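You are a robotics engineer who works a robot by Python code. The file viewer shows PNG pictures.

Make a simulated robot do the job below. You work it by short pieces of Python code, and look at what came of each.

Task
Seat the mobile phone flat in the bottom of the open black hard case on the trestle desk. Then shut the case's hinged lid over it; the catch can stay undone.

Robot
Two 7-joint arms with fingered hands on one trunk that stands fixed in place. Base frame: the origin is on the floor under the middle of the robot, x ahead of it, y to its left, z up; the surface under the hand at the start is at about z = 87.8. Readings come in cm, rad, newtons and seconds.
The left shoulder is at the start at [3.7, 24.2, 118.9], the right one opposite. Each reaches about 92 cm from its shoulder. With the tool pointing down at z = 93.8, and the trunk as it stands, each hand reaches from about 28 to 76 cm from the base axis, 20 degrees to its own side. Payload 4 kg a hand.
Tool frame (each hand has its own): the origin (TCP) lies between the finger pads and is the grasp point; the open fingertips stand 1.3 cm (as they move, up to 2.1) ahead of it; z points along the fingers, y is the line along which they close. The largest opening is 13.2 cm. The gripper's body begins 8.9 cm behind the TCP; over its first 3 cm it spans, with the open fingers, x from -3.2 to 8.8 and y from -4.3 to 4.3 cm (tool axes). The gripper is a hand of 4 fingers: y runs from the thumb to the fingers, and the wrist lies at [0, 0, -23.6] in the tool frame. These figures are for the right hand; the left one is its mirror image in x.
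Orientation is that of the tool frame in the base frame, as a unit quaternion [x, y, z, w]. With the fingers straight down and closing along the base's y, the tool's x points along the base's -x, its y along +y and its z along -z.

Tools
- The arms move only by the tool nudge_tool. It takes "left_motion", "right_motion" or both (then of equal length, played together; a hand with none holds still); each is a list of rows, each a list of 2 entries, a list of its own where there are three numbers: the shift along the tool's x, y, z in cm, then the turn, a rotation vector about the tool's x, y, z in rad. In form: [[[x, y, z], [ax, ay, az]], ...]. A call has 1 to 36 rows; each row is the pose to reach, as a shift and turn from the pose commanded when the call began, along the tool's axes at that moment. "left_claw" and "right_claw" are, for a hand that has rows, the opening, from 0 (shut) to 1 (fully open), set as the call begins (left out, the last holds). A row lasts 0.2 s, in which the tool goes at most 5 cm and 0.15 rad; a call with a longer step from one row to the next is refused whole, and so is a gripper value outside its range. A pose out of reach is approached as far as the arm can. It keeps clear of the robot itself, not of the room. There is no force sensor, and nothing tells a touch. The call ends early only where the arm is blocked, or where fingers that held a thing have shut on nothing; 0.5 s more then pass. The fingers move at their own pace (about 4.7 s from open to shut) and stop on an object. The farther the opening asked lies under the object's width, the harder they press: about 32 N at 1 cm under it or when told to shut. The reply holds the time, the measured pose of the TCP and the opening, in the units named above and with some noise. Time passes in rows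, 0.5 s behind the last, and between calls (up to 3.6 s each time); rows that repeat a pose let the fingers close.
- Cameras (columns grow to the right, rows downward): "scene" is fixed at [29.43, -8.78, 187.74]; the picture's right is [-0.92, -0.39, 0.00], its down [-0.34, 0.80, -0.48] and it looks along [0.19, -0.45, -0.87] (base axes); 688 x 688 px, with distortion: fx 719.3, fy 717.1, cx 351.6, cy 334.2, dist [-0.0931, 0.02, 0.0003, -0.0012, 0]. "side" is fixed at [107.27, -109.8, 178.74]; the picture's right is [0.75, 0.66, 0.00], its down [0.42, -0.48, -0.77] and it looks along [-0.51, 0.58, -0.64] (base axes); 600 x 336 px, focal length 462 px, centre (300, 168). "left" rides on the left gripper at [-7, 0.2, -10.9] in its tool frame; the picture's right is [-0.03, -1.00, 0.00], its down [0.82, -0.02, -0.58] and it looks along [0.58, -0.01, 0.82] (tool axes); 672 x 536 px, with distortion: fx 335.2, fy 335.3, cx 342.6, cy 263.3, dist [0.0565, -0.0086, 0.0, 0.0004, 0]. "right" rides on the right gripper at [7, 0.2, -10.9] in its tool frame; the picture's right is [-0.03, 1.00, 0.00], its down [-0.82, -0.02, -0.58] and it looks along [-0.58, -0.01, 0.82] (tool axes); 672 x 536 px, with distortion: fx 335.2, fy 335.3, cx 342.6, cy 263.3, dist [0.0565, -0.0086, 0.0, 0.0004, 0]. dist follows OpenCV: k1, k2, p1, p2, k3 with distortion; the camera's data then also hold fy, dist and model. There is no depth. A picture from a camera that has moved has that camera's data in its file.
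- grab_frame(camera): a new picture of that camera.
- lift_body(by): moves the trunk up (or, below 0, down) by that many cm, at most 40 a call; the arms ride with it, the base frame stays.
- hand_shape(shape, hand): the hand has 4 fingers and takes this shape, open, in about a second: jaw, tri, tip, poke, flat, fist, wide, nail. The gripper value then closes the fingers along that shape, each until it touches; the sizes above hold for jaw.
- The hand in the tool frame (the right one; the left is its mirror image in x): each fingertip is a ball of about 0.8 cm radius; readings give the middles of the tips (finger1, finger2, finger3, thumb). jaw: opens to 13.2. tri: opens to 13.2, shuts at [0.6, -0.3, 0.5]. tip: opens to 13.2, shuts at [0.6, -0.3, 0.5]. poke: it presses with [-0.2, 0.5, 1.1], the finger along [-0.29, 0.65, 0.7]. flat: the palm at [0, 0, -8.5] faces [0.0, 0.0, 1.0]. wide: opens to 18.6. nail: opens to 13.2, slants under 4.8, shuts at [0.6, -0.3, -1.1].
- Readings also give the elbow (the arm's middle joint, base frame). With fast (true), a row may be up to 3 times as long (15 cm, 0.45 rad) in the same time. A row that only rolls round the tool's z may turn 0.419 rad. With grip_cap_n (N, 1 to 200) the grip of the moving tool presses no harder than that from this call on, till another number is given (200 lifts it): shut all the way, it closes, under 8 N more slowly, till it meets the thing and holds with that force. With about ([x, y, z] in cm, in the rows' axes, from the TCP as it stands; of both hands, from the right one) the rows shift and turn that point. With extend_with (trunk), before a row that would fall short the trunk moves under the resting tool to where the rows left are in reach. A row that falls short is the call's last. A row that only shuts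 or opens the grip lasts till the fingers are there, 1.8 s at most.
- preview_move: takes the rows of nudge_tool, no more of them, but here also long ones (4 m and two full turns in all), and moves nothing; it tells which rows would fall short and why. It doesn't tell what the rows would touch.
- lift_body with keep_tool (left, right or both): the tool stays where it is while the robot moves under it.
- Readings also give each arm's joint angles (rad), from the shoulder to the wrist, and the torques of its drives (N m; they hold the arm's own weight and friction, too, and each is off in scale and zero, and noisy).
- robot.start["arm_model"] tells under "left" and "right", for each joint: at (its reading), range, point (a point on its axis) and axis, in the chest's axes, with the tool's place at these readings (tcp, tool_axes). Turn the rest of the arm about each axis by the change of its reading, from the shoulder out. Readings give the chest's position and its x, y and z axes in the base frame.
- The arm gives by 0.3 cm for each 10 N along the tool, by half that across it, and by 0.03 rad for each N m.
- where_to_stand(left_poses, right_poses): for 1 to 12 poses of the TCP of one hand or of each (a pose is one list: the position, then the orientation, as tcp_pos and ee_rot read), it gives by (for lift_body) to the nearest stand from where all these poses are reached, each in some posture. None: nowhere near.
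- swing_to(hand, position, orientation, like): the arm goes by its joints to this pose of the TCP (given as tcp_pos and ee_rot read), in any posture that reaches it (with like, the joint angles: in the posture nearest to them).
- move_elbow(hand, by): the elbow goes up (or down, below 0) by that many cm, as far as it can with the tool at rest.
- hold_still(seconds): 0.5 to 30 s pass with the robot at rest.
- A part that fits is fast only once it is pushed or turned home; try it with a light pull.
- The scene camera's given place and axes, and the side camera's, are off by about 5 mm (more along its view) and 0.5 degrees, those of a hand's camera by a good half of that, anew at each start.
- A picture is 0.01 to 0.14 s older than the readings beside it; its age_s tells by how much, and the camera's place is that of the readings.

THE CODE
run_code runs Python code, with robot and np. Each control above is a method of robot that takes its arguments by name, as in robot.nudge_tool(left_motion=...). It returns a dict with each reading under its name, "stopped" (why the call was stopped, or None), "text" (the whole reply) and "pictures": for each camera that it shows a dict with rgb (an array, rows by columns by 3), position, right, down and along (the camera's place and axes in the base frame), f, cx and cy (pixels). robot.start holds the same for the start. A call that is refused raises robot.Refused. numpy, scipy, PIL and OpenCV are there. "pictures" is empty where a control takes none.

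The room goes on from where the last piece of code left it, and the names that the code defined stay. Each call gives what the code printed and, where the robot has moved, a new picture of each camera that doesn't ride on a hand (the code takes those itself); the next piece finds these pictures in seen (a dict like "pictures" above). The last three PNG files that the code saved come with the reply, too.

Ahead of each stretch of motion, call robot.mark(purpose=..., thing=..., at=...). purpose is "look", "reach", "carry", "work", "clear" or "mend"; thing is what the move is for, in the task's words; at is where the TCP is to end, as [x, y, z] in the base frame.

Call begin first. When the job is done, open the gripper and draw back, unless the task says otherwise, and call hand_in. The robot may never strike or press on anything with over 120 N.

Request:
begin()

```text
The code runs in /workdir/runs/start0.
t: 0.0
left_tcp_pos: [47.17, -1.11, 122.91]
left_ee_rot: [-0.001, 1.0, -0.001, -0.001]
left_opening: 13.17
left_shape: jaw
left_fingertips: [[-1.79, 7.42, 0.54], [1.82, 7.41, 0.57], [1.85, -7.43, 0.47], [-1.81, -7.38, 0.5]]
left_joint angles: [2.0, 0.145, -1.253, 1.326, -1.281, 2.0, -0.267]
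left_joint torques: [17.94, 0.57, 7.13, -1.77, 0.04, 0.12, -0.06]
left_elbow: [36.52, 26.47, 132.34]
right_tcp_pos: [45.41, -49.62, 119.1]
right_ee_rot: [0.0, 1.0, -0.001, 0.0]
right_opening: 13.18
right_shape: jaw
right_fingertips: [[1.82, 7.4, 0.54], [-1.83, 7.39, 0.52], [-1.8, -7.4, 0.54], [1.79, -7.38, 0.51]]
right_joint angles: [-0.166, 2.367, 0.14, 1.484, -0.787, 1.499, 1.609]
right_joint torques: [10.78, 11.98, 5.02, -4.85, 0.19, -0.23, -0.35]
right_elbow: [12.6, -48.88, 143.16]
trunk travel left (down, up): [-41.6, 33.9]
chest position: [1.8, 0.04, 118.89]
chest axes: [[0.9978, 0.0001, -0.0659], [-0.0001, 1.0, 0.0], [0.0659, 0.0, 0.9978]]
at 0 s; pictures: scene, side
```

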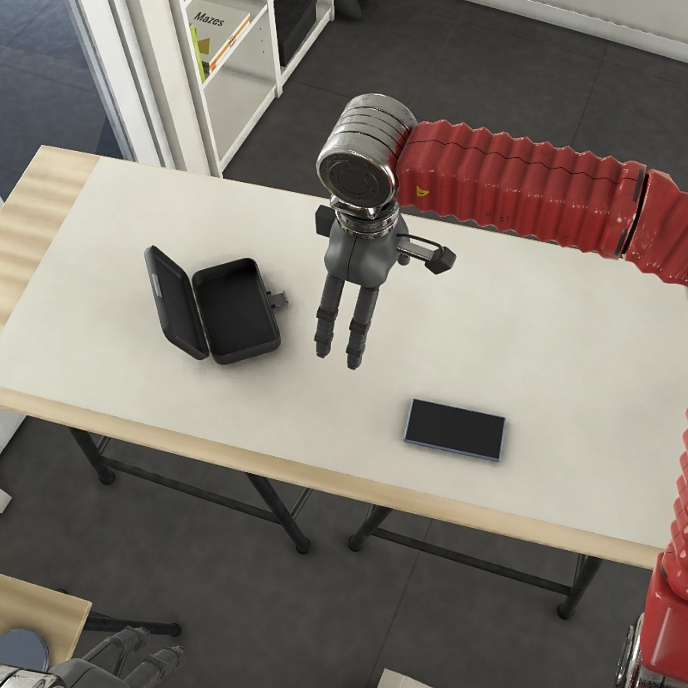

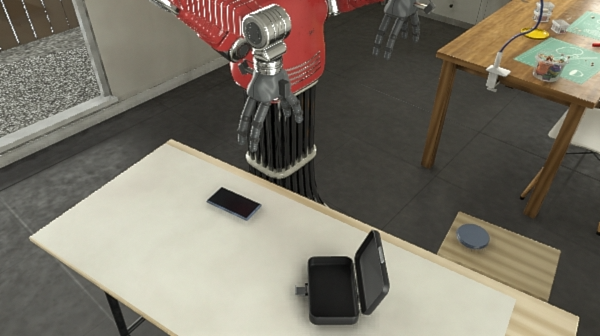

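```python
from PIL import Image
import cv2
print(robot.start.keys())
P={}
for c in ['scene','side','right','left']:
    r=robot.grab_frame(camera=c)
    P[c]=r['pictures'][c]
    print(c,{k:v for k,v in P[c].items() if k!='rgb'})
    Image.fromarray(P[c]['rgb']).save(f'{c}0.png')
Image.fromarray(P['scene']['rgb'][220:400,120:320]).resize((1000,900),Image.LANCZOS).save('a.png')
Image.fromarray(P['side']['rgb'][170:336,190:410]).resize((1100,830),Image.LANCZOS).save('b.png')
Image.fromarray(P['right']['rgb']).resize((1344,1072),Image.LANCZOS).save('c.png')
print(robot.start['arm_model'])
```

```text
dict_keys(['stopped', 'text', 't', 'left_tcp_pos', 'left_ee_rot', 'left_opening', 'left_shape', 'left_fingertips', 'left_joint angles', 'left_joint torques', 'left_elbow', 'right_tcp_pos', 'right_ee_rot', 'right_opening', 'right_shape', 'right_fingertips', 'right_joint angles', 'right_joint torques', 'right_elbow', 'trunk travel left (down, up)', 'chest position', 'chest axes', 'pictures', 'arm_model'])
scene {'position': array([ 29.43,  -8.78, 187.74]), 'right': array([-0.92  , -0.3919,  0.    ]), 'down': array([-0.3427,  0.8046, -0.4849]), 'along': array([ 0.19  , -0.4461, -0.8746]), 'f': 719.3, 'cx': 351.6, 'cy': 334.2, 'fy': 717.1, 'dist': array([-0.0931,  0.02  ,  0.0003, -0.0012,  0.    ]), 'model': 'radial', 'age_s': 0.02}
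side {'position': array([ 107.27, -109.8 ,  178.74]), 'right': array([0.7493, 0.6623, 0.    ]), 'down': array([ 0.4229, -0.4785, -0.7696]), 'along': array([-0.5097,  0.5766, -0.6386]), 'f': 461.6, 'cx': 300.0, 'cy': 168.0, 'age_s': 0.036}
right {'position': array([ 38.39, -49.54, 129.99]), 'right': array([ 2.530e-02,  9.997e-01, -4.000e-04]), 'down': array([ 0.8166, -0.0203,  0.5768]), 'along': array([ 0.5766, -0.015 , -0.8169]), 'f': 335.2, 'cx': 342.6, 'cy': 263.3, 'fy': 335.3, 'dist': array([ 0.0565, -0.0086,  0.    ,  0.0004,  0.    ]), 'model': 'radial', 'age_s': 0.032}
left {'position': array([ 54.06,  -0.76, 133.7 ]), 'right': array([ 2.430e-02, -9.997e-01,  6.000e-04]), 'down': array([-0.8155, -0.0195,  0.5784]), 'along': array([-0.5782, -0.0146, -0.8158]), 'f': 335.2, 'cx': 342.6, 'cy': 263.3, 'fy': 335.3, 'dist': array([ 0.0565, -0.0086,  0.    ,  0.0004,  0.    ]), 'model': 'radial', 'age_s': 0.03}
{'left': {'at': [1.99997, 0.14504, -1.2528, 1.32575, -1.28177, 2.00032, -0.26773], 'range': [[-1.15192, 2.96706], [-0.40143, 2.56563], [-2.56563, 2.56563], [0.03491, 2.51327], [-2.86234, 2.86234], [-2.00713, 2.00713], [-3.00197, 3.00197]], 'point': [[1.89, 17.05, 0.14], [1.89, 24.25, 0.14], [11.43, 25.78, 4.52], [33.68, 26.46, 15.78], [38.6, 18.44, 21.27], [43.32, -1.02, 30.84], [43.68, -1.02, 25.35]], 'axis': [[0.0, -1.0, 0.0], [-0.4169, 0.0, 0.909], [-0.8994, -0.1446, -0.4125], [0.4371, -0.3094, -0.8445], [-0.2129, 0.8767, -0.4314], [0.9622, 0.2648, 0.0635], [-0.0658, 0.0, 0.9978]], 'slides': [False, False, False, False, False, False, False], 'tcp': [44.88, -1.02, 7.26], 'tool_axes': [[-0.9978, -0.0002, -0.0658], [-0.0002, 1.0, 0.0], [0.0658, 0.0, -0.9978]]}, 'right': {'at': [-0.16616, 2.36614, 0.1391, 1.48423, -0.78697, 1.49871, 1.60919], 'range': [[-1.15192, 2.96706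], [-0.40143, 2.56563], [-2.56563, 2.56563], [0.03491, 2.51327], [-2.86234, 2.86234], [-2.00713, 2.00713], [-3.00197, 3.00197]], 'point': [[1.89, -17.04, 0.15], [1.89, -24.23, 0.15], [3.14, -31.66, 7.62], [9.11, -48.68, 24.85], [19.64, -50.46, 26.96], [41.82, -49.62, 26.83], [42.18, -49.61, 21.34]], 'axis': [[0.0, -1.0, 0.0], [-0.9864, 0.0, 0.1645], [0.1175, -0.7, 0.7044], [-0.0226, 0.7072, 0.7066], [0.9993, 0.0381, -0.0061], [-0.0381, 0.9993, -0.0022], [0.0659, 0.0003, -0.9978]], 'slides': [False, False, False, False, False, False, False], 'tcp': [43.38, -49.61, 3.24], 'tool_axes': [[-0.9978, 0.0002, -0.0659], [0.0002, 1.0, 0.0003], [0.0659, 0.0003, -0.9978]]}}
at 0 s; pictures: a.png, b.png, c.png
```

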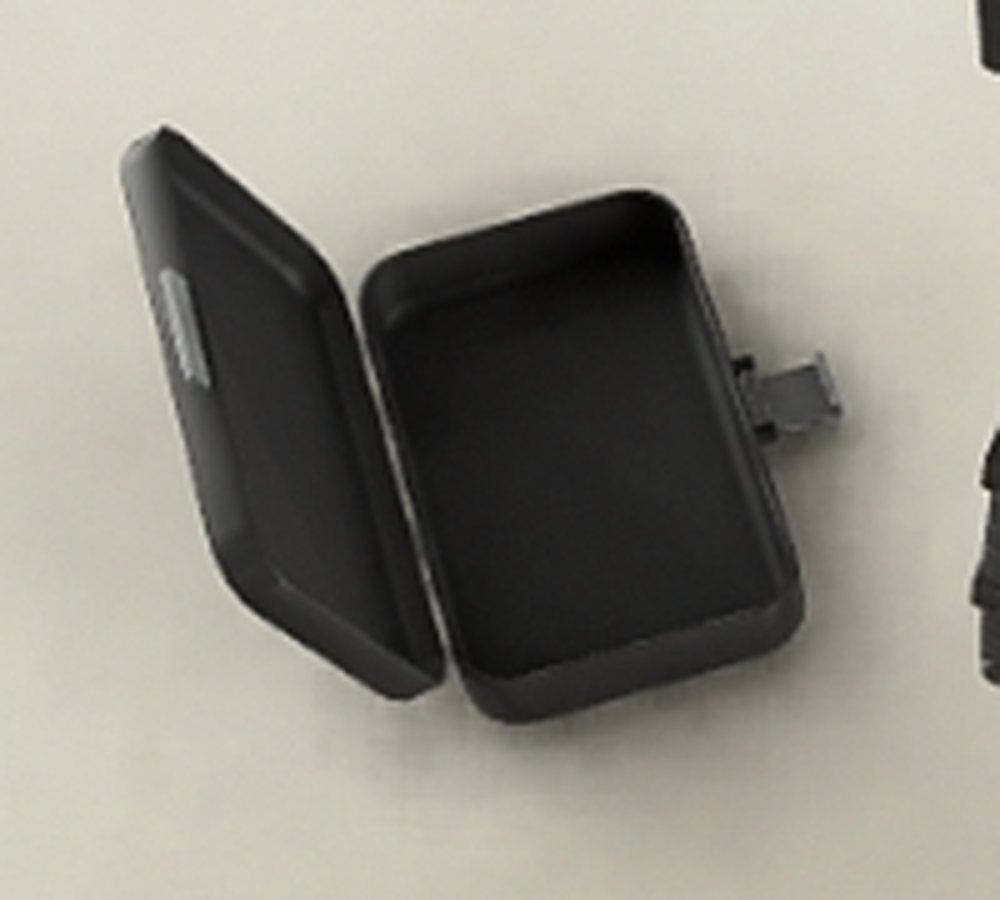

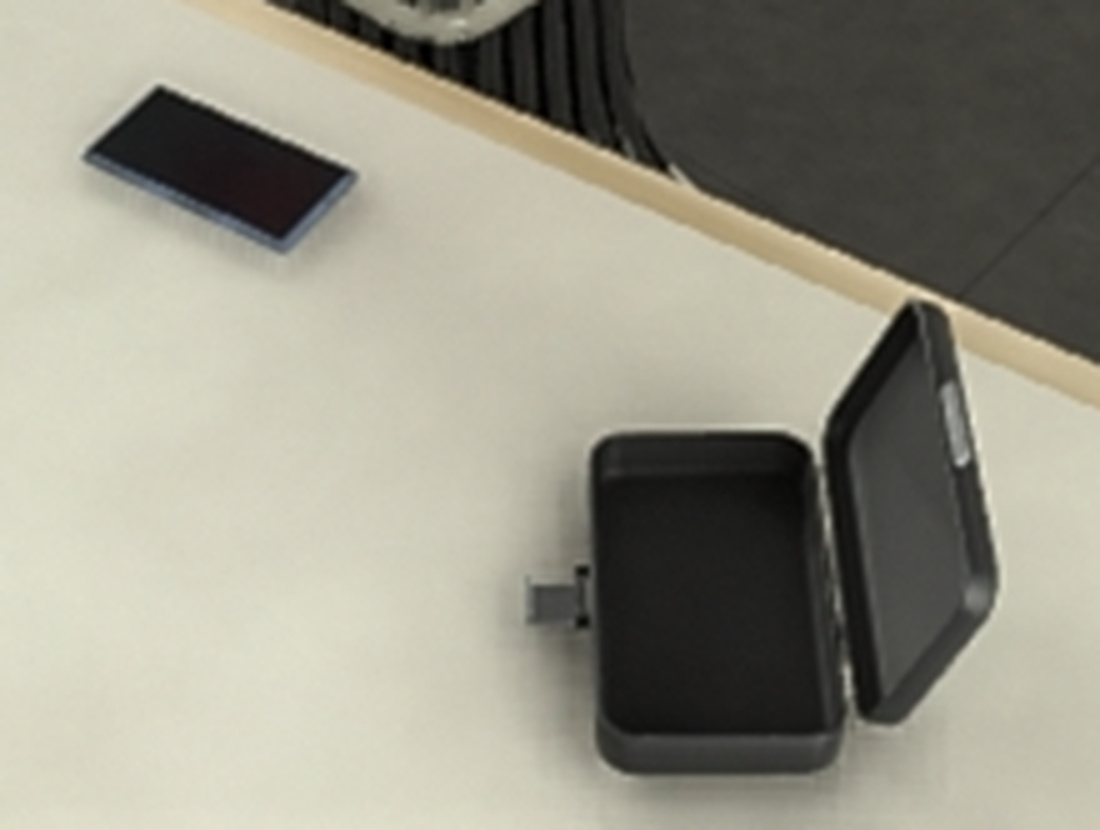

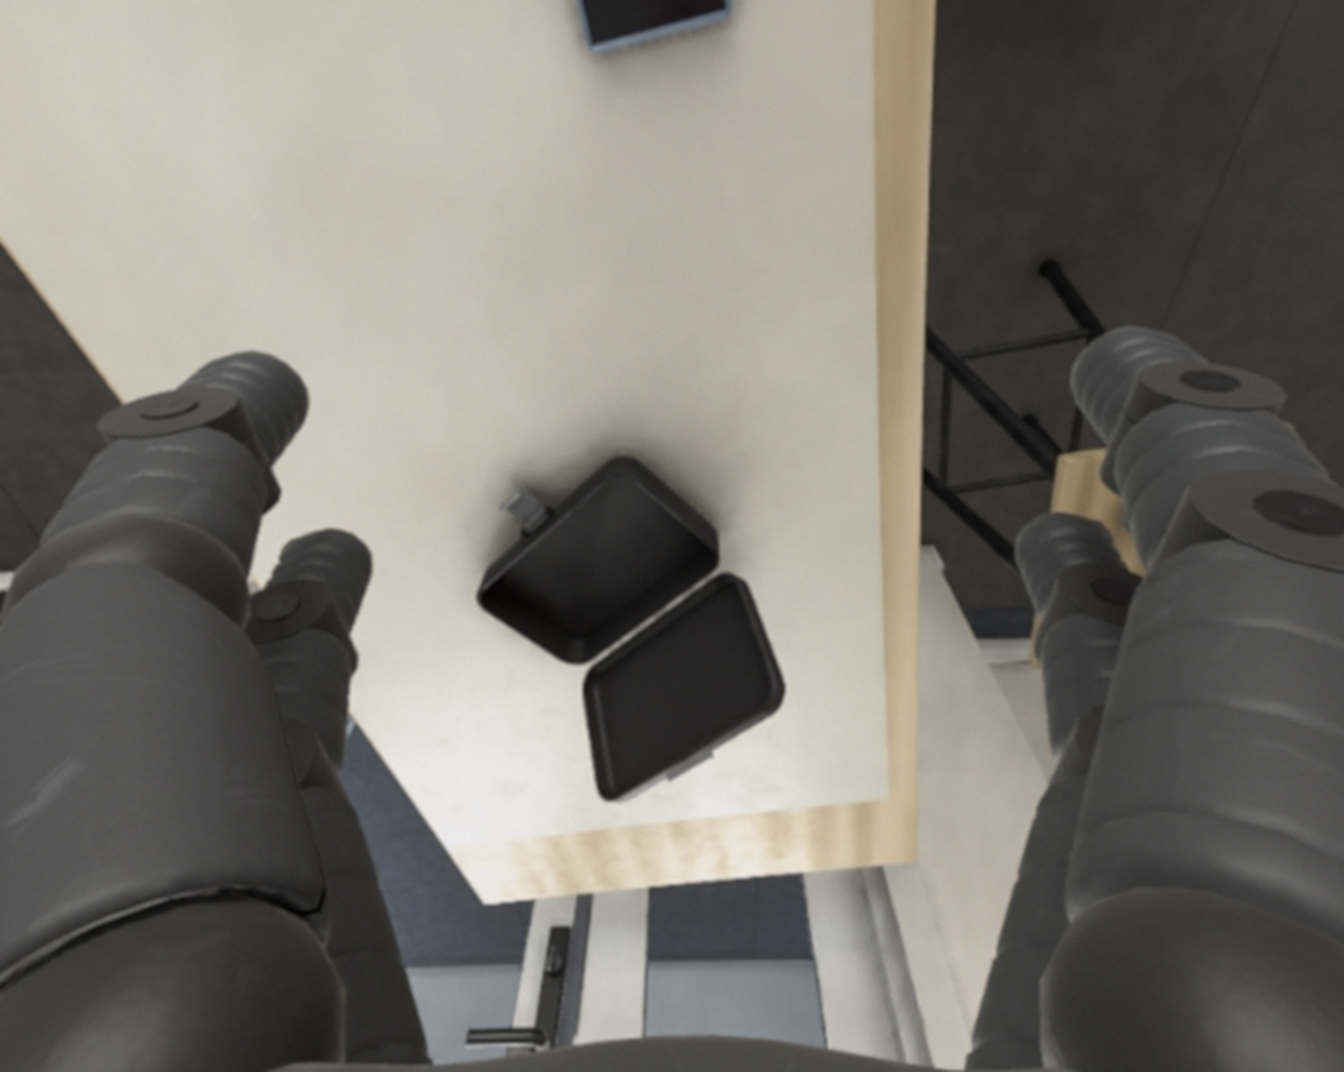

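```python
from scipy.spatial.transform import Rotation as Rot
def Kof(p): return np.array([[p['f'],0,p['cx']],[0,p.get('fy',p['f']),p['cy']],[0,0,1.]])
def Dof(p): return np.array(p.get('dist',np.zeros(5)),float)
def Rof(p): return np.array([p['right'],p['down'],p['along']],float)
def ray(p,uv):
    n=cv2.undistortPoints(np.array([[uv]],float),Kof(p),Dof(p))[0,0]
    d=Rof(p).T@np.array([n[0],n[1],1]); return np.array(p['position'],float),d/np.linalg.norm(d)
def onz(p,uv,z):
    o,d=ray(p,uv); return o+d*(z-o[2])/d[2]
def proj(p,X):
    X=np.atleast_2d(np.array(X,float)); Xc=(X-p['position'])@Rof(p).T
    return cv2.projectPoints(Xc,np.zeros(3),np.zeros(3),Kof(p),Dof(p))[0][:,0]
def tri(*obs):
    A=np.zeros((3,3));b=np.zeros(3);rs=[]
    for p,uv in obs:
        o,d=ray(p,uv);M=np.eye(3)-np.outer(d,d);A+=M;b+=M@o;rs.append((o,M))
    X=np.linalg.solve(A,b);return X,[round(float(np.linalg.norm(M@(X-o))),2) for o,M in rs]
def crop(p,x0,y0,x1,y1,s,name,gamma=1.0,lines=None,grid=True):
    im=p['rgb'][y0:y1,x0:x1].astype(float)/255
    im=(im**gamma*255).astype(np.uint8)
    im=cv2.resize(im,None,fx=s,fy=s,interpolation=cv2.INTER_CUBIC)
    if grid:
        for x in range((x0+9)//10*10,x1,10):
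            X=int((x-x0+.5)*s);cv2.line(im,(X,0),(X,8),(255,0,0),1)
            if x%20==0: cv2.putText(im,str(x),(X-12,22),0,.4,(255,0,0),1)
        for y in range((y0+9)//10*10,y1,10):
            Y=int((y-y0+.5)*s);cv2.line(im,(0,Y),(8,Y),(255,0,0),1)
            if y%20==0: cv2.putText(im,str(y),(10,Y+4),0,.4,(255,0,0),1)
    if lines:
        for L,col in lines:
            q=(proj(p,L)-[x0,y0]+.5)*s-.5
            if len(q)==1: cv2.circle(im,tuple(int(v) for v in q[0]),3,col,-1)
            else: cv2.polylines(im,[np.round(q*16).astype(np.int32)],False,col,1,cv2.LINE_AA,4)
    Image.fromarray(im).save(name)
np.set_printoptions(precision=2,suppress=True)
crop(P['scene'],390,385,520,475,8,'a.png',0.7)
crop(P['side'],195,175,275,230,12,'b.png',0.7)
crop(P['right'],220,210,410,410,5,'c.png',0.5)
for uv in [(412,398),(506,417),(500,461),(403,440)]: print(onz(P['scene'],uv,88.6))
for uv in [(221.5,187),(261.5,204),(246.5,219),(206.5,200.5)]: print(onz(P['side'],uv,88.6))
```

```text
[ 38.3  -52.78  88.6 ]
[ 24.26 -55.35  88.6 ]
[ 23.   -48.43  88.6 ]
[ 37.12 -45.99  88.6 ]
[ 23.93 -50.05  88.6 ]
[ 37.7  -47.35  88.6 ]
[ 38.78 -54.12  88.6 ]
[ 25.08 -56.62  88.6 ]
at 0 s; pictures: a.png, b.png, c.png
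```

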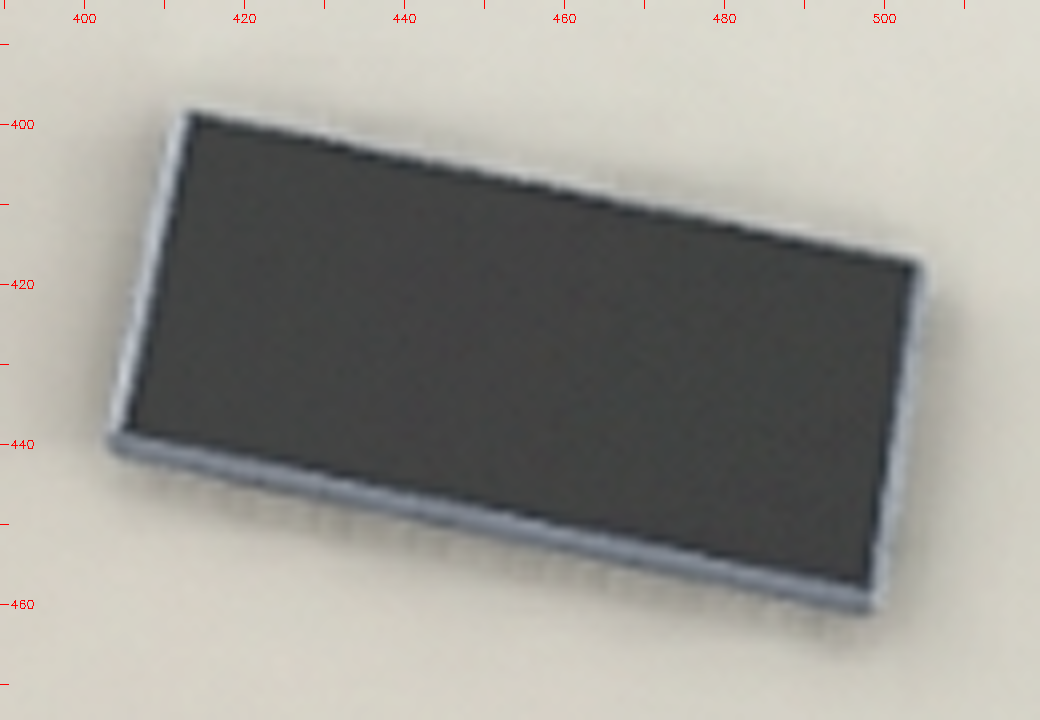

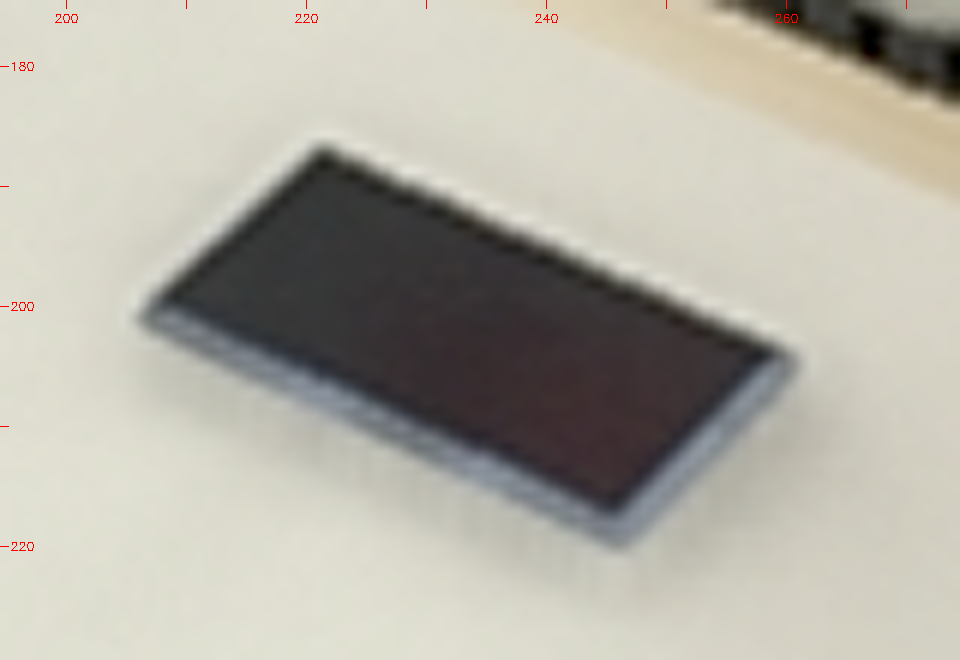

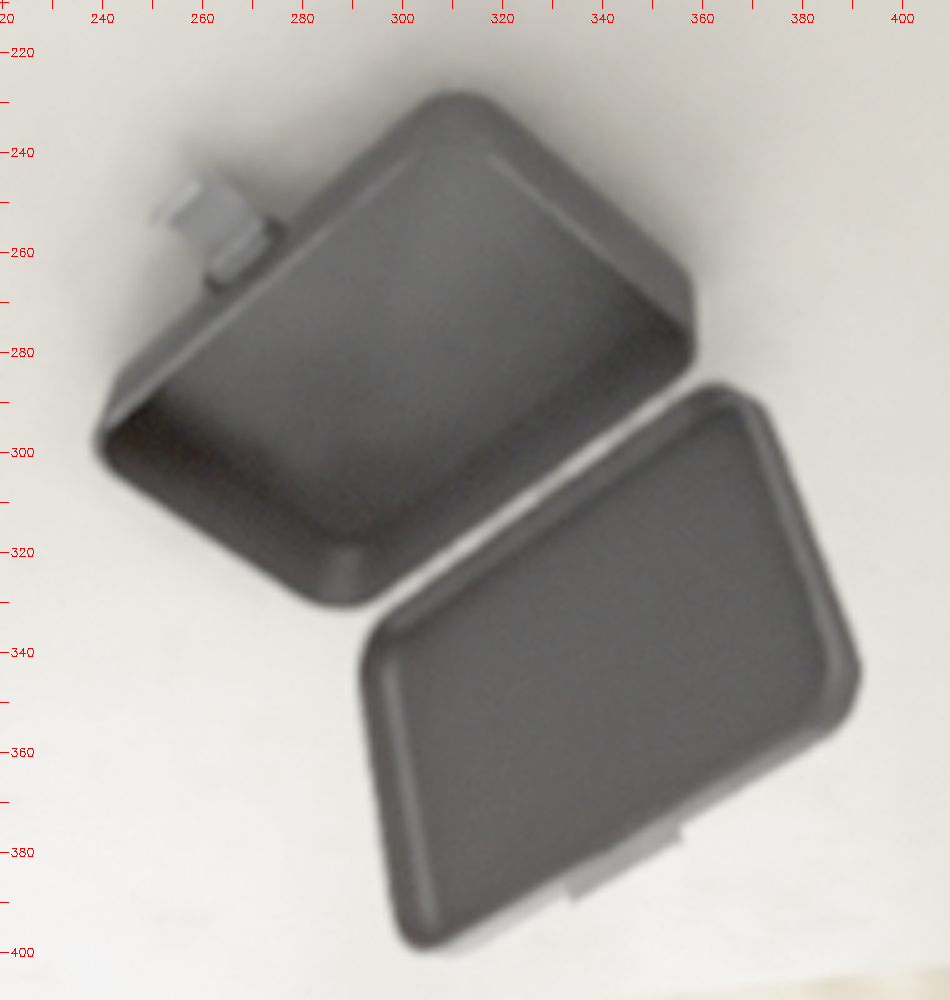

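```python
def avg(c,n=8):
    ps=[robot.grab_frame(camera=c)['pictures'][c] for _ in range(n)]
    p=dict(ps[0]);p['rgb']=np.round(np.mean([q['rgb'].astype(float) for q in ps],0)).astype(np.uint8)
    p['frgb']=np.mean([q['rgb'].astype(float) for q in ps],0)
    for k in ['position','right','down','along']: p[k]=np.mean([q[k] for q in ps],0)
    return p
for c in ['scene','side','right']: P[c]=avg(c)
crop(P['scene'],135,235,300,375,7,'a.png',0.5)
crop(P['side'],285,222,400,332,9,'b.png',0.5)
crop(P['right'],280,0,380,40,10,'c.png',0.7)
print(robot.grab_frame(camera='side')['text'])
```

```text
taken
at 0 s; pictures: a.png, b.png, c.png
```

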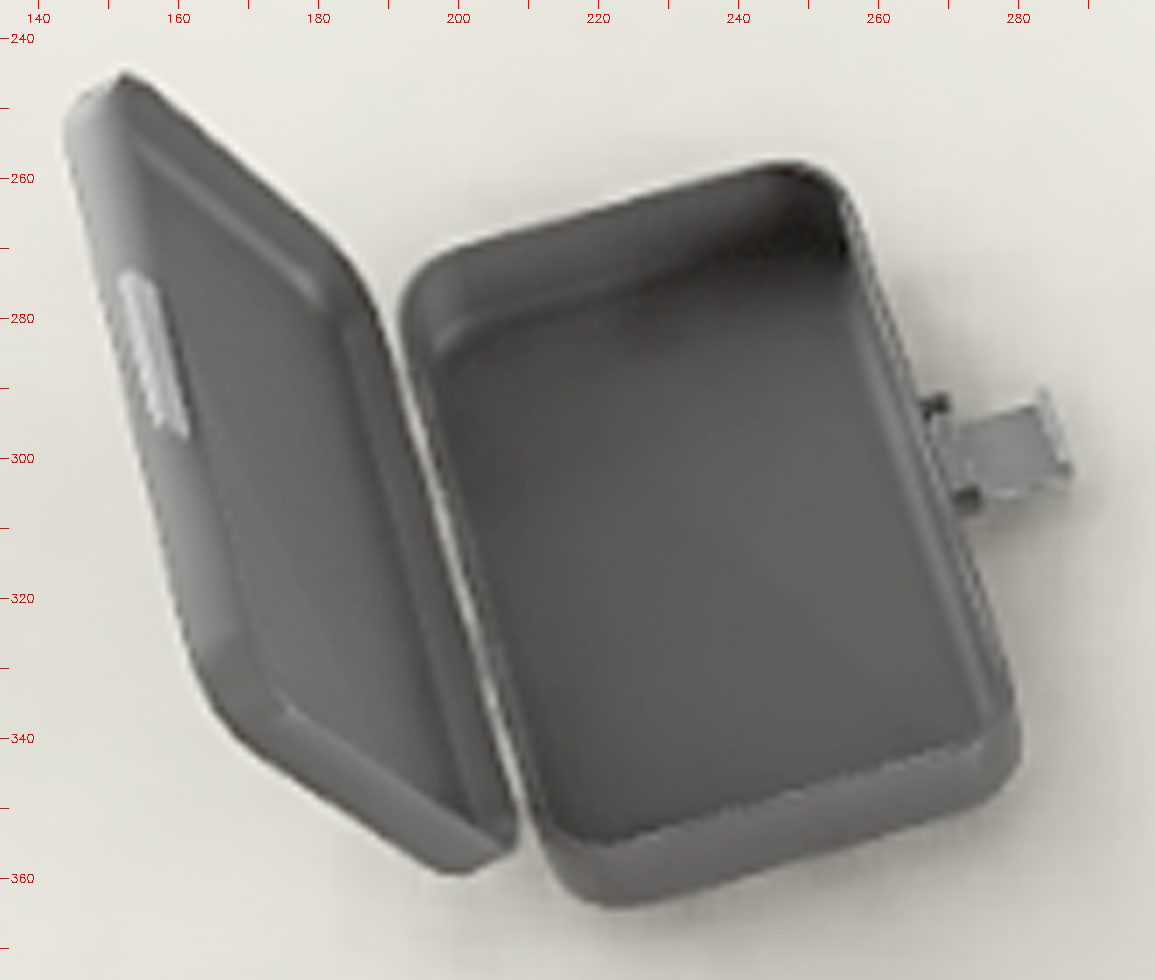

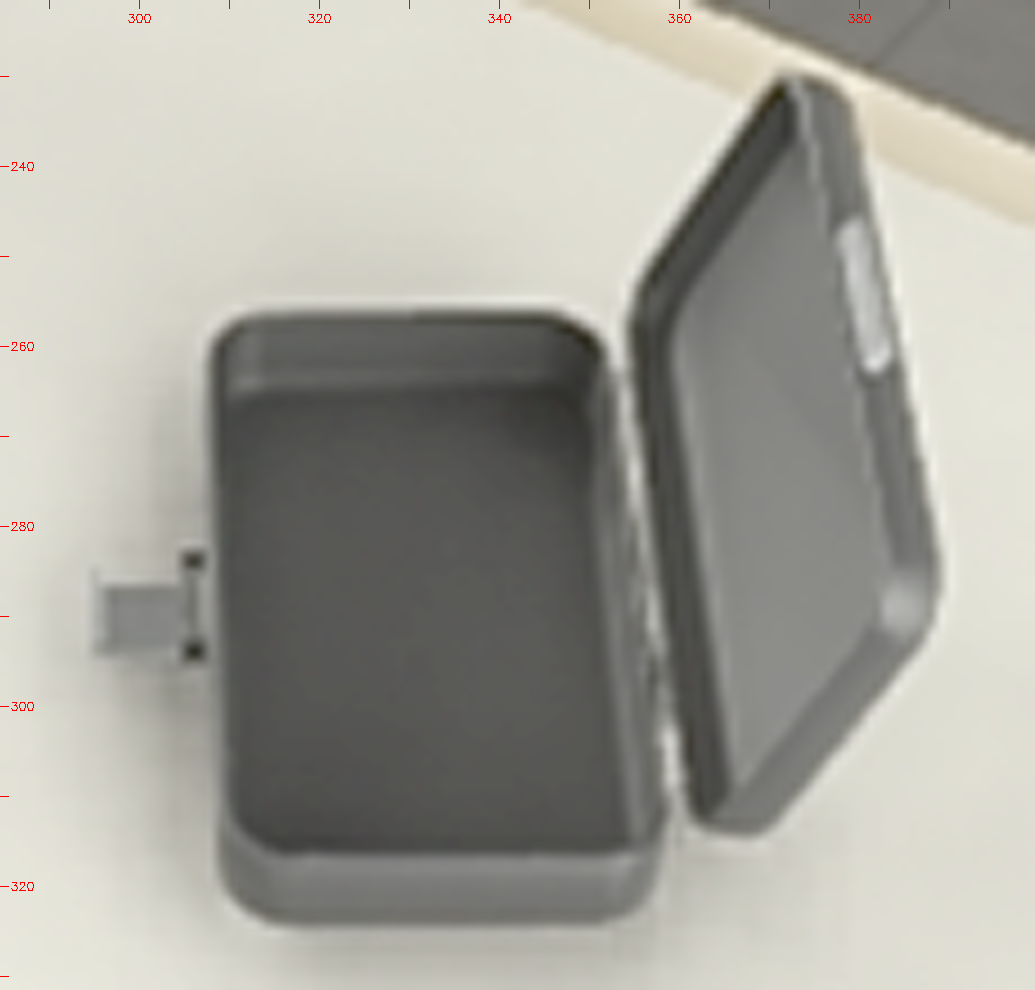

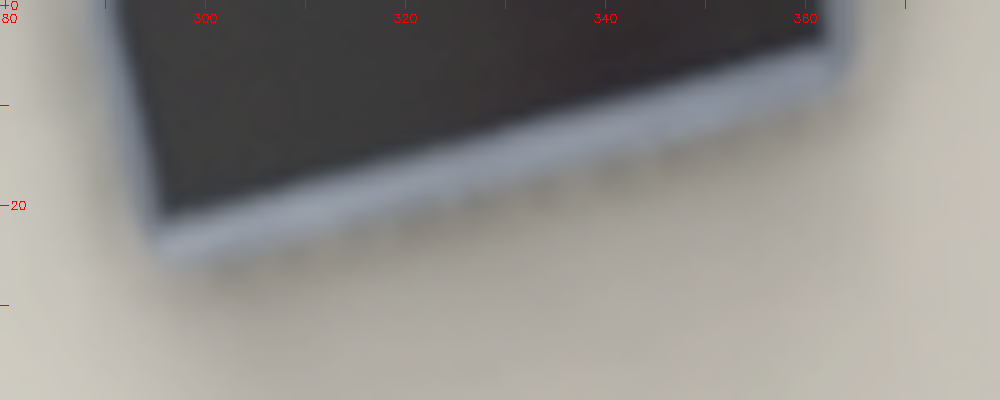

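```python
from scipy.optimize import least_squares
from scipy.spatial import ConvexHull
from scipy.ndimage import map_coordinates
def adj(p,v):
    q=dict(p);R=Rot.from_rotvec(v[3:]).as_matrix()
    q['position']=np.array(p['position'])+v[:3]
    for k in ['right','down','along']: q[k]=R@np.array(p[k])
    return q
pts={'A':{'scene':(412.7,398.5),'side':(245.7,217.3),'right':(295.6,21.2)},
'B':{'scene':(504.3,417.3),'side':(207.7,199.6)},
'C':{'scene':(498.2,458.2),'side':(221.3,186.7)},
'D':{'scene':(404.8,438.3),'side':(259.3,203.8),'right':(362.0,3.5)},
'K1':{'scene':(268.3,292.5),'side':(306,294),'right':(262.5,266)},
'K2':{'scene':(272.7,305.7),'side':(306,283.7),'right':(274.5,255)}}
for k,o in pts.items(): print(k,*tri(*[(P[c],uv) for c,uv in o.items()]))
def rrect(L,W,r,n=8):
    o=[]
    for (sx,sy,a0) in [(1,1,0),(-1,1,90),(-1,-1,180),(1,-1,270)]:
        for a in np.radians(np.linspace(a0,a0+90,n)):
            o.append([sx*(L/2-r)+r*np.cos(a),sy*(W/2-r)+r*np.sin(a)])
    o.append(o[0]);return np.array(o)
# case frame: u along hinge, v toward the hinge
def caseM(m):
    cx,cy,yaw,L,W,H,r,ang,T,hv,hz,z0,ch=m
    u=np.array([np.cos(yaw),np.sin(yaw),0]);v=np.array([-np.sin(yaw),np.cos(yaw),0]);w=np.array([0,0,1.]);O=np.array([cx,cy,z0])
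    def ring(z,ins=0):
        q=rrect(L-2*ins,W-2*ins,r-ins);return np.c_[q,np.full(len(q),z)]
    def tw(q): return O+q@np.array([u,v,w])
    def lid(q):
        h=np.array([0,W/2+hv,H+hz]);return tw((q-h)@Rot.from_rotvec([-ang,0,0]).as_matrix().T+h)
    return [tw(ring(0,ch)),tw(ring(ch)),tw(ring(H))],[lid(ring(H)),lid(ring(H+T-ch)),lid(ring(H+T,ch))]
def c2p(x0,y0,s,L): return (np.array(L,float)+.5)/s-.5+[x0,y0]
sil={'scene':(c2p(135,235,7,[(470,241),(600,203),(740,164),(790,160),(835,177),(870,240),(905,345),(975,560),(1015,690),(1022,750),(990,800),(850,845),(700,890),(620,908),(565,890),(530,810),(480,620),(430,430),(400,310),(415,270)]),
 c2p(135,235,7,[(170,105),(300,215),(355,270),(400,390),(460,610),(510,790),(515,845),(460,875),(400,850),(280,778),(215,715),(175,610),(120,380),(70,170),(70,110)])),
'side':(c2p(285,222,9,[(280,312),(400,311),(530,311),(590,332),(608,370),(665,830),(650,895),(590,922),(450,925),(300,926),(240,905),(219,850),(214,700),(210,500),(208,370),(225,325)]),
 c2p(285,222,9,[(740,130),(660,250),(628,320),(645,480),(680,740),(700,825),(760,833),(830,760),(910,665),(940,580),(915,420),(875,200)])),
'right':(c2p(220,210,5,[(460,91),(520,118),(600,188),(680,263),(697,340),(670,385),(550,472),(400,585),(340,609),(280,590),(180,522),(110,474),(94,438),(125,365),(180,315),(320,192),(410,112)]),
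 c2p(220,210,5,[(715,382),(765,405),(810,520),(855,640),(858,700),(830,740),(420,950),(393,900),(375,780),(360,660),(380,612),(500,525),(650,412)]))}
# rim points (middle of the wall top)
rim={'scene':c2p(135,235,7,[(660,832),(800,790),(950,746)]),'side':c2p(285,222,9,[(320,855),(450,855),(590,853)]),'right':c2p(220,210,5,[(130,402),(250,298),(400,168),(500,160),(600,250)])}
def sdist(poly,q):
    a=poly[:-1];b=poly[1:];d=b-a
    t=np.clip(((q[:,None]-a)*d).sum(2)/((d*d).sum(1)+1e-12),0,1)
    e=q[:,None]-(a+t[...,None]*d);D=np.linalg.norm(e,axis=2);i=D.argmin(1);n=np.arange(len(q))
    return D[n,i]*np.sign(d[i,0]*e[n,i,1]-d[i,1]*e[n,i,0])
def hull(q):
    h=ConvexHull(q).vertices;return q[np.r_[h,h[0]]]
cams=['scene','side','right'];keys=list(pts)
def res(x):
    m=x[:13];r=[];C={}
    for i,c in enumerate(cams):
        v=x[13+6*i:19+6*i];C[c]=adj(P[c],v);k=.55 if c=='right' else 1
        r+=list(v[:3]/(.4*k))+list(v[3:]/(.006*k))
    X=x[31:].reshape(-1,3)
    for j,k in enumerate(keys):
        for c,uv in pts[k].items(): r+=list((proj(C[c],X[j])[0]-uv)/(.4 if j<4 else .8))
    r+=list((X[:4,2]-X[:4,2].mean())/.03)+[(X[:4,2].mean()-m[11]-.85)/.15]
    b,l=caseM(m)
    for c in cams:
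        r+=list(sdist(hull(proj(C[c],np.vstack(b))),sil[c][0])/.5)
        r+=list(sdist(hull(proj(C[c],np.vstack(l))),sil[c][1])/.5)
        r+=list(sdist(proj(C[c],b[2]),rim[c])/1.)
    r+=[(m[11]-87.8)/.2,(m[12]-.3)/.2,m[10]/.3]
    return np.array(r)
print(onz(P['scene'],(235,305),91.5))
c0=onz(P['scene'],(235,305),91.5)
x0=np.r_[[c0[0],c0[1],np.radians(-47),17,11,3.8,1.5,1.9,1.5,.3,0,87.8,.3],np.zeros(18),np.concatenate([tri(*[(P[c],uv) for c,uv in pts[k].items()])[0] for k in keys])]
s=least_squares(res,x0,loss='soft_l1',x_scale='jac')
m=s.x[:13];print('m',m,np.degrees(m[[2,7]]),s.cost,len(s.fun));print(s.x[13:31].reshape(3,6)*[1,1,1,57,57,57]);X=s.x[31:].reshape(-1,3);print(X)
print('sd',np.sqrt(np.diag(np.linalg.inv(s.jac.T@s.jac)))[:13])
CV={c:s.x[13+6*i:19+6*i] for i,c in enumerate(cams)}
C={c:adj(P[c],CV[c]) for c in cams}
b,l=caseM(m);LL=[(q,(255,0,0)) for q in b]+[(q,(0,255,0)) for q in l]
crop(C['scene'],135,235,300,375,7,'a.png',0.5,LL)
crop(C['side'],285,222,400,332,9,'b.png',0.5,LL)
crop(C['right'],220,210,410,410,5,'c.png',0.5,LL)
```

```text
A [ 38.17 -53.65  88.12] [0.64, 0.3, 0.62]
B [ 24.39 -55.64  87.79] [0.08, 0.08]
C [ 23.14 -49.28  87.65] [0.23, 0.23]
D [ 36.96 -47.2   87.74] [0.51, 0.35, 0.48]
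K1 [ 66.76 -61.7   89.13] [0.75, 0.14, 0.73]
K2 [ 64.92 -59.64  89.16] [0.68, 0.09, 0.68]
[ 69.22 -55.54  91.5 ]
m [ 70.18 -56.81  -0.83  16.74  10.83   3.04   1.75   1.93   1.51   0.21
  -0.12  87.91   0.22] [-47.8  110.33] 32.10116370445411 162
[[-0.01 -0.61  0.18 -0.24 -0.06  0.34]
 [ 0.02 -0.2   0.14  0.1   0.04 -0.06]
 [-0.01  0.22 -0.58  0.04 -0.01 -0.03]]
[[ 38.36 -53.85  88.83]
 [ 24.86 -56.3   88.83]
 [ 23.7  -49.86  88.82]
 [ 37.21 -47.45  88.82]
 [ 66.76 -61.79  89.46]
 [ 64.91 -59.75  89.52]]
sd [0.23 0.33 0.   0.1  0.07 0.15 0.09 0.01 0.12 0.04 0.04 0.23 0.14]
at 0 s; pictures: a.png, b.png, c.png
```

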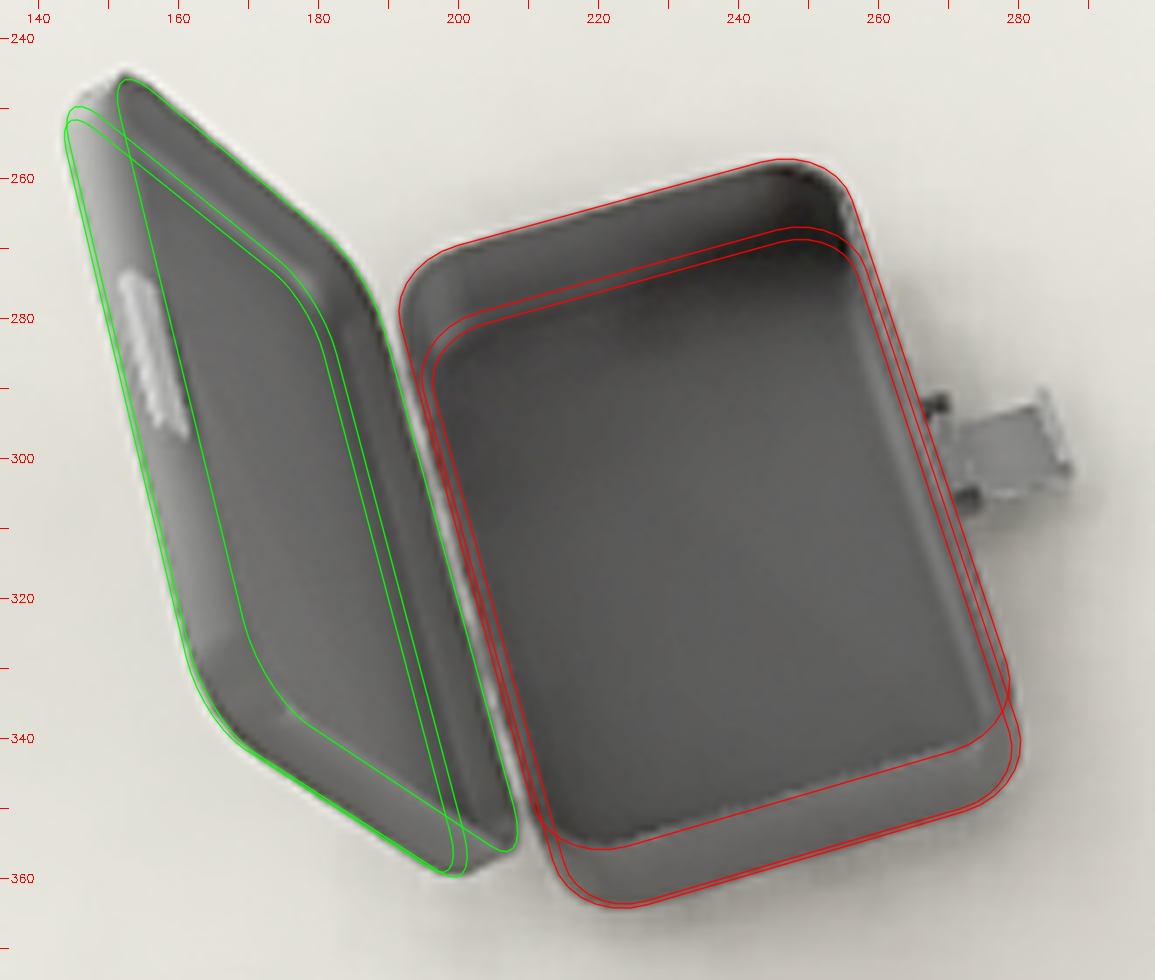

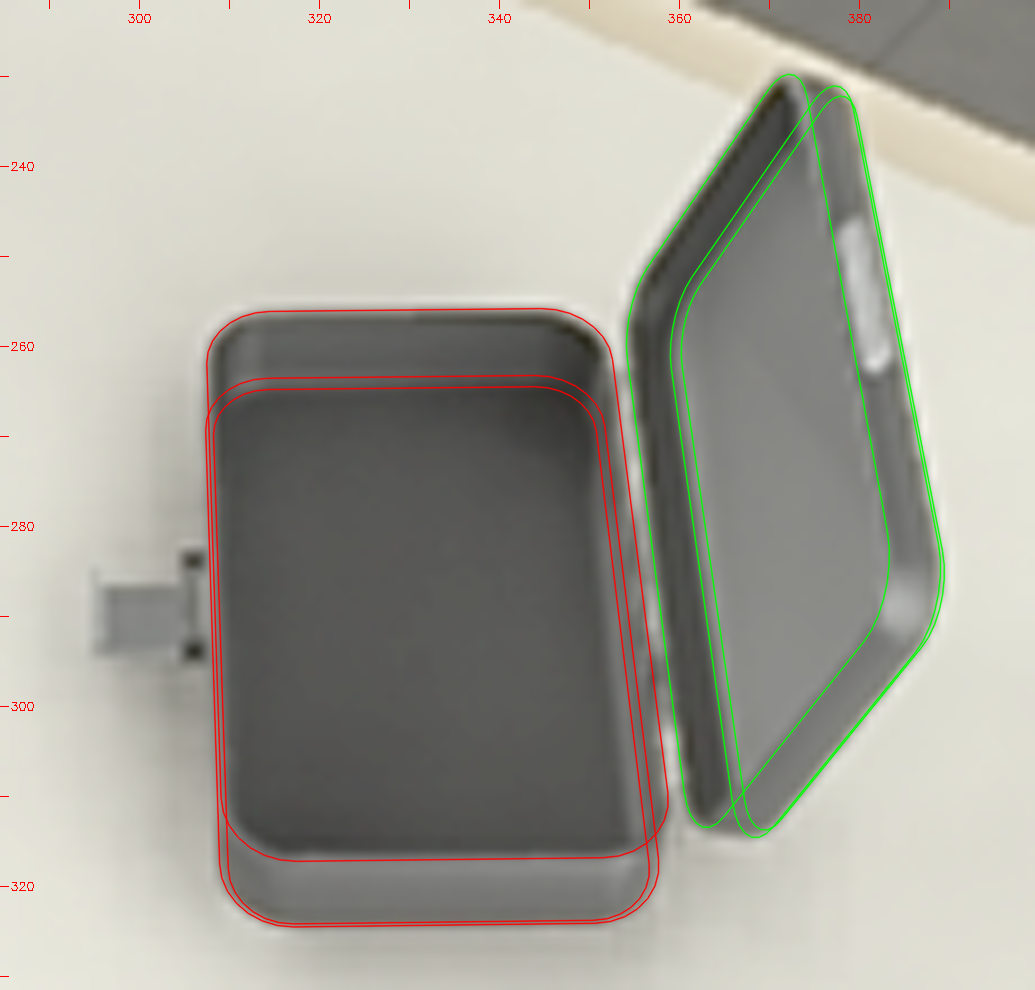

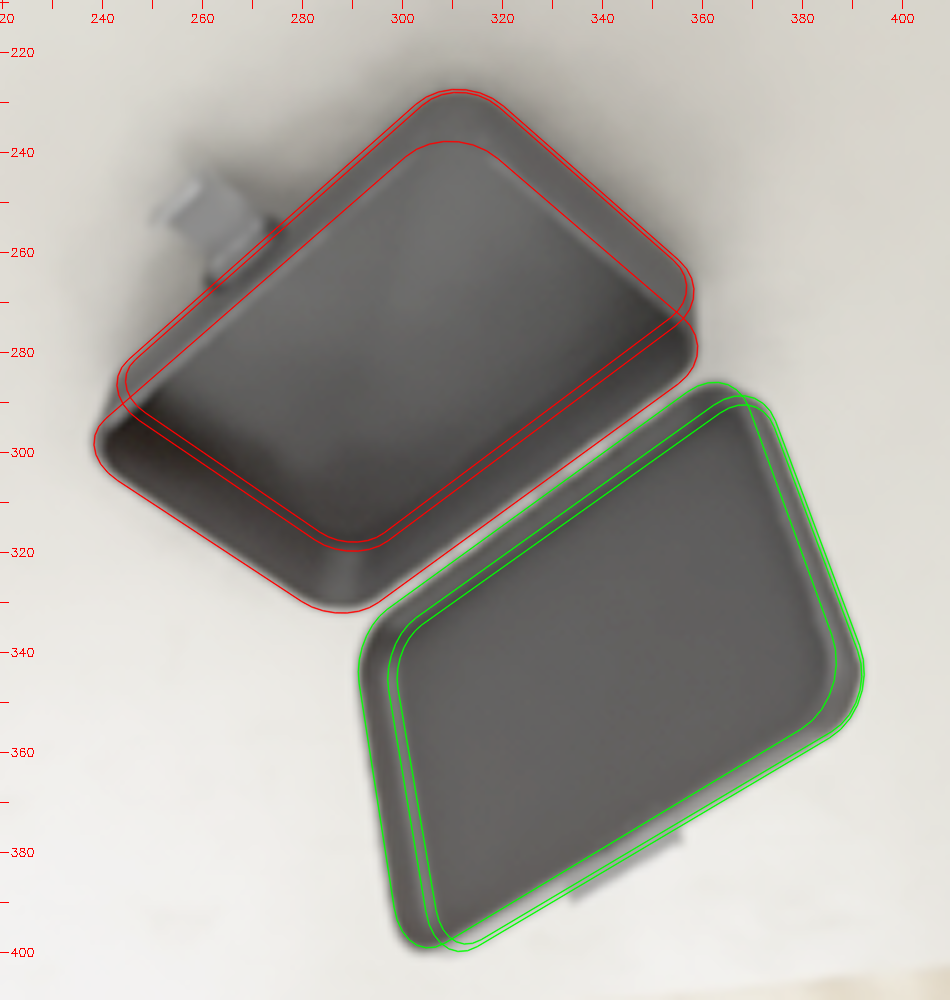

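```python
Rdown=Rot.from_quat([0,1,0,0])
def Ryaw(d): return Rot.from_euler('z',d,degrees=True)*Rdown
ph=X[:4].mean(0);d=(X[0]-X[1]+X[3]-X[2]);phyaw=np.degrees(np.arctan2(d[1],d[0]));print(ph,phyaw,np.linalg.norm(d)/2,np.linalg.norm(X[0]-X[3]))
def pose(p,R): return [float(v) for v in list(p)+list(R.as_quat())]
g=pose([ph[0],ph[1],89.2],Ryaw(phyaw));pl=pose([m[0],m[1],89.5],Ryaw(-47.8));pl2=pose([m[0],m[1],100],Ryaw(-47.8));li=pose([80,-48,100],Ryaw(-47.8))
for ps in [[g],[pl],[g,pl,pl2],[li],[g,pl,pl2,li]]:
    r=robot.where_to_stand(right_poses=ps);print(r['text'])
cur_p=np.array(robot.start['right_tcp_pos']);cur_R=Rot.from_quat(robot.start['right_ee_rot'])
def rel(p,R,p0=None,R0=None):
    p0=cur_p if p0 is None else p0;R0=cur_R if R0 is None else R0
    return [[float(v) for v in R0.inv().apply(np.array(p)-p0)],[float(v) for v in (R0.inv()*R).as_rotvec()]]
r=robot.preview_move(right_motion=[rel([ph[0],ph[1],100],Ryaw(phyaw)),rel([ph[0],ph[1],89.2],Ryaw(phyaw)),rel([ph[0],ph[1],97],Ryaw(phyaw)),rel([m[0],m[1],97],Ryaw(-47.8)),rel([m[0],m[1],89.5],Ryaw(-47.8))]);print(r['text'])
crop(P['scene'],290,190,470,390,5,'a.png',0.6)
crop(P['side'],220,50,320,165,9,'b.png',0.6)
crop(P['left'],0,0,672,536,1.5,'c.png',0.8)
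```

```text
[ 31.03 -51.86  88.83] 10.203650392100611 13.715945255272553 6.498733532993664
by: 0.0
by: None
by: None
by: None
by: None
right hand would fall short: row 4, 5 (row 4: joint 1, 2 at its end (1 is at the shoulder); short by 7.2 cm and 0.175 rad; no clear posture reaches the last pose from here; with extend_with the robot looks for a place from which the rows are in reach)
right fingertips at the last pose, as now bent (base frame): [[74.3, -50.4, 89.1], [76.7, -53.1, 89.1], [65.8, -63.0, 89.1], [63.4, -60.4, 89.1]]
at 0 s; pictures: scene, side, a.png, b.png, c.png
```

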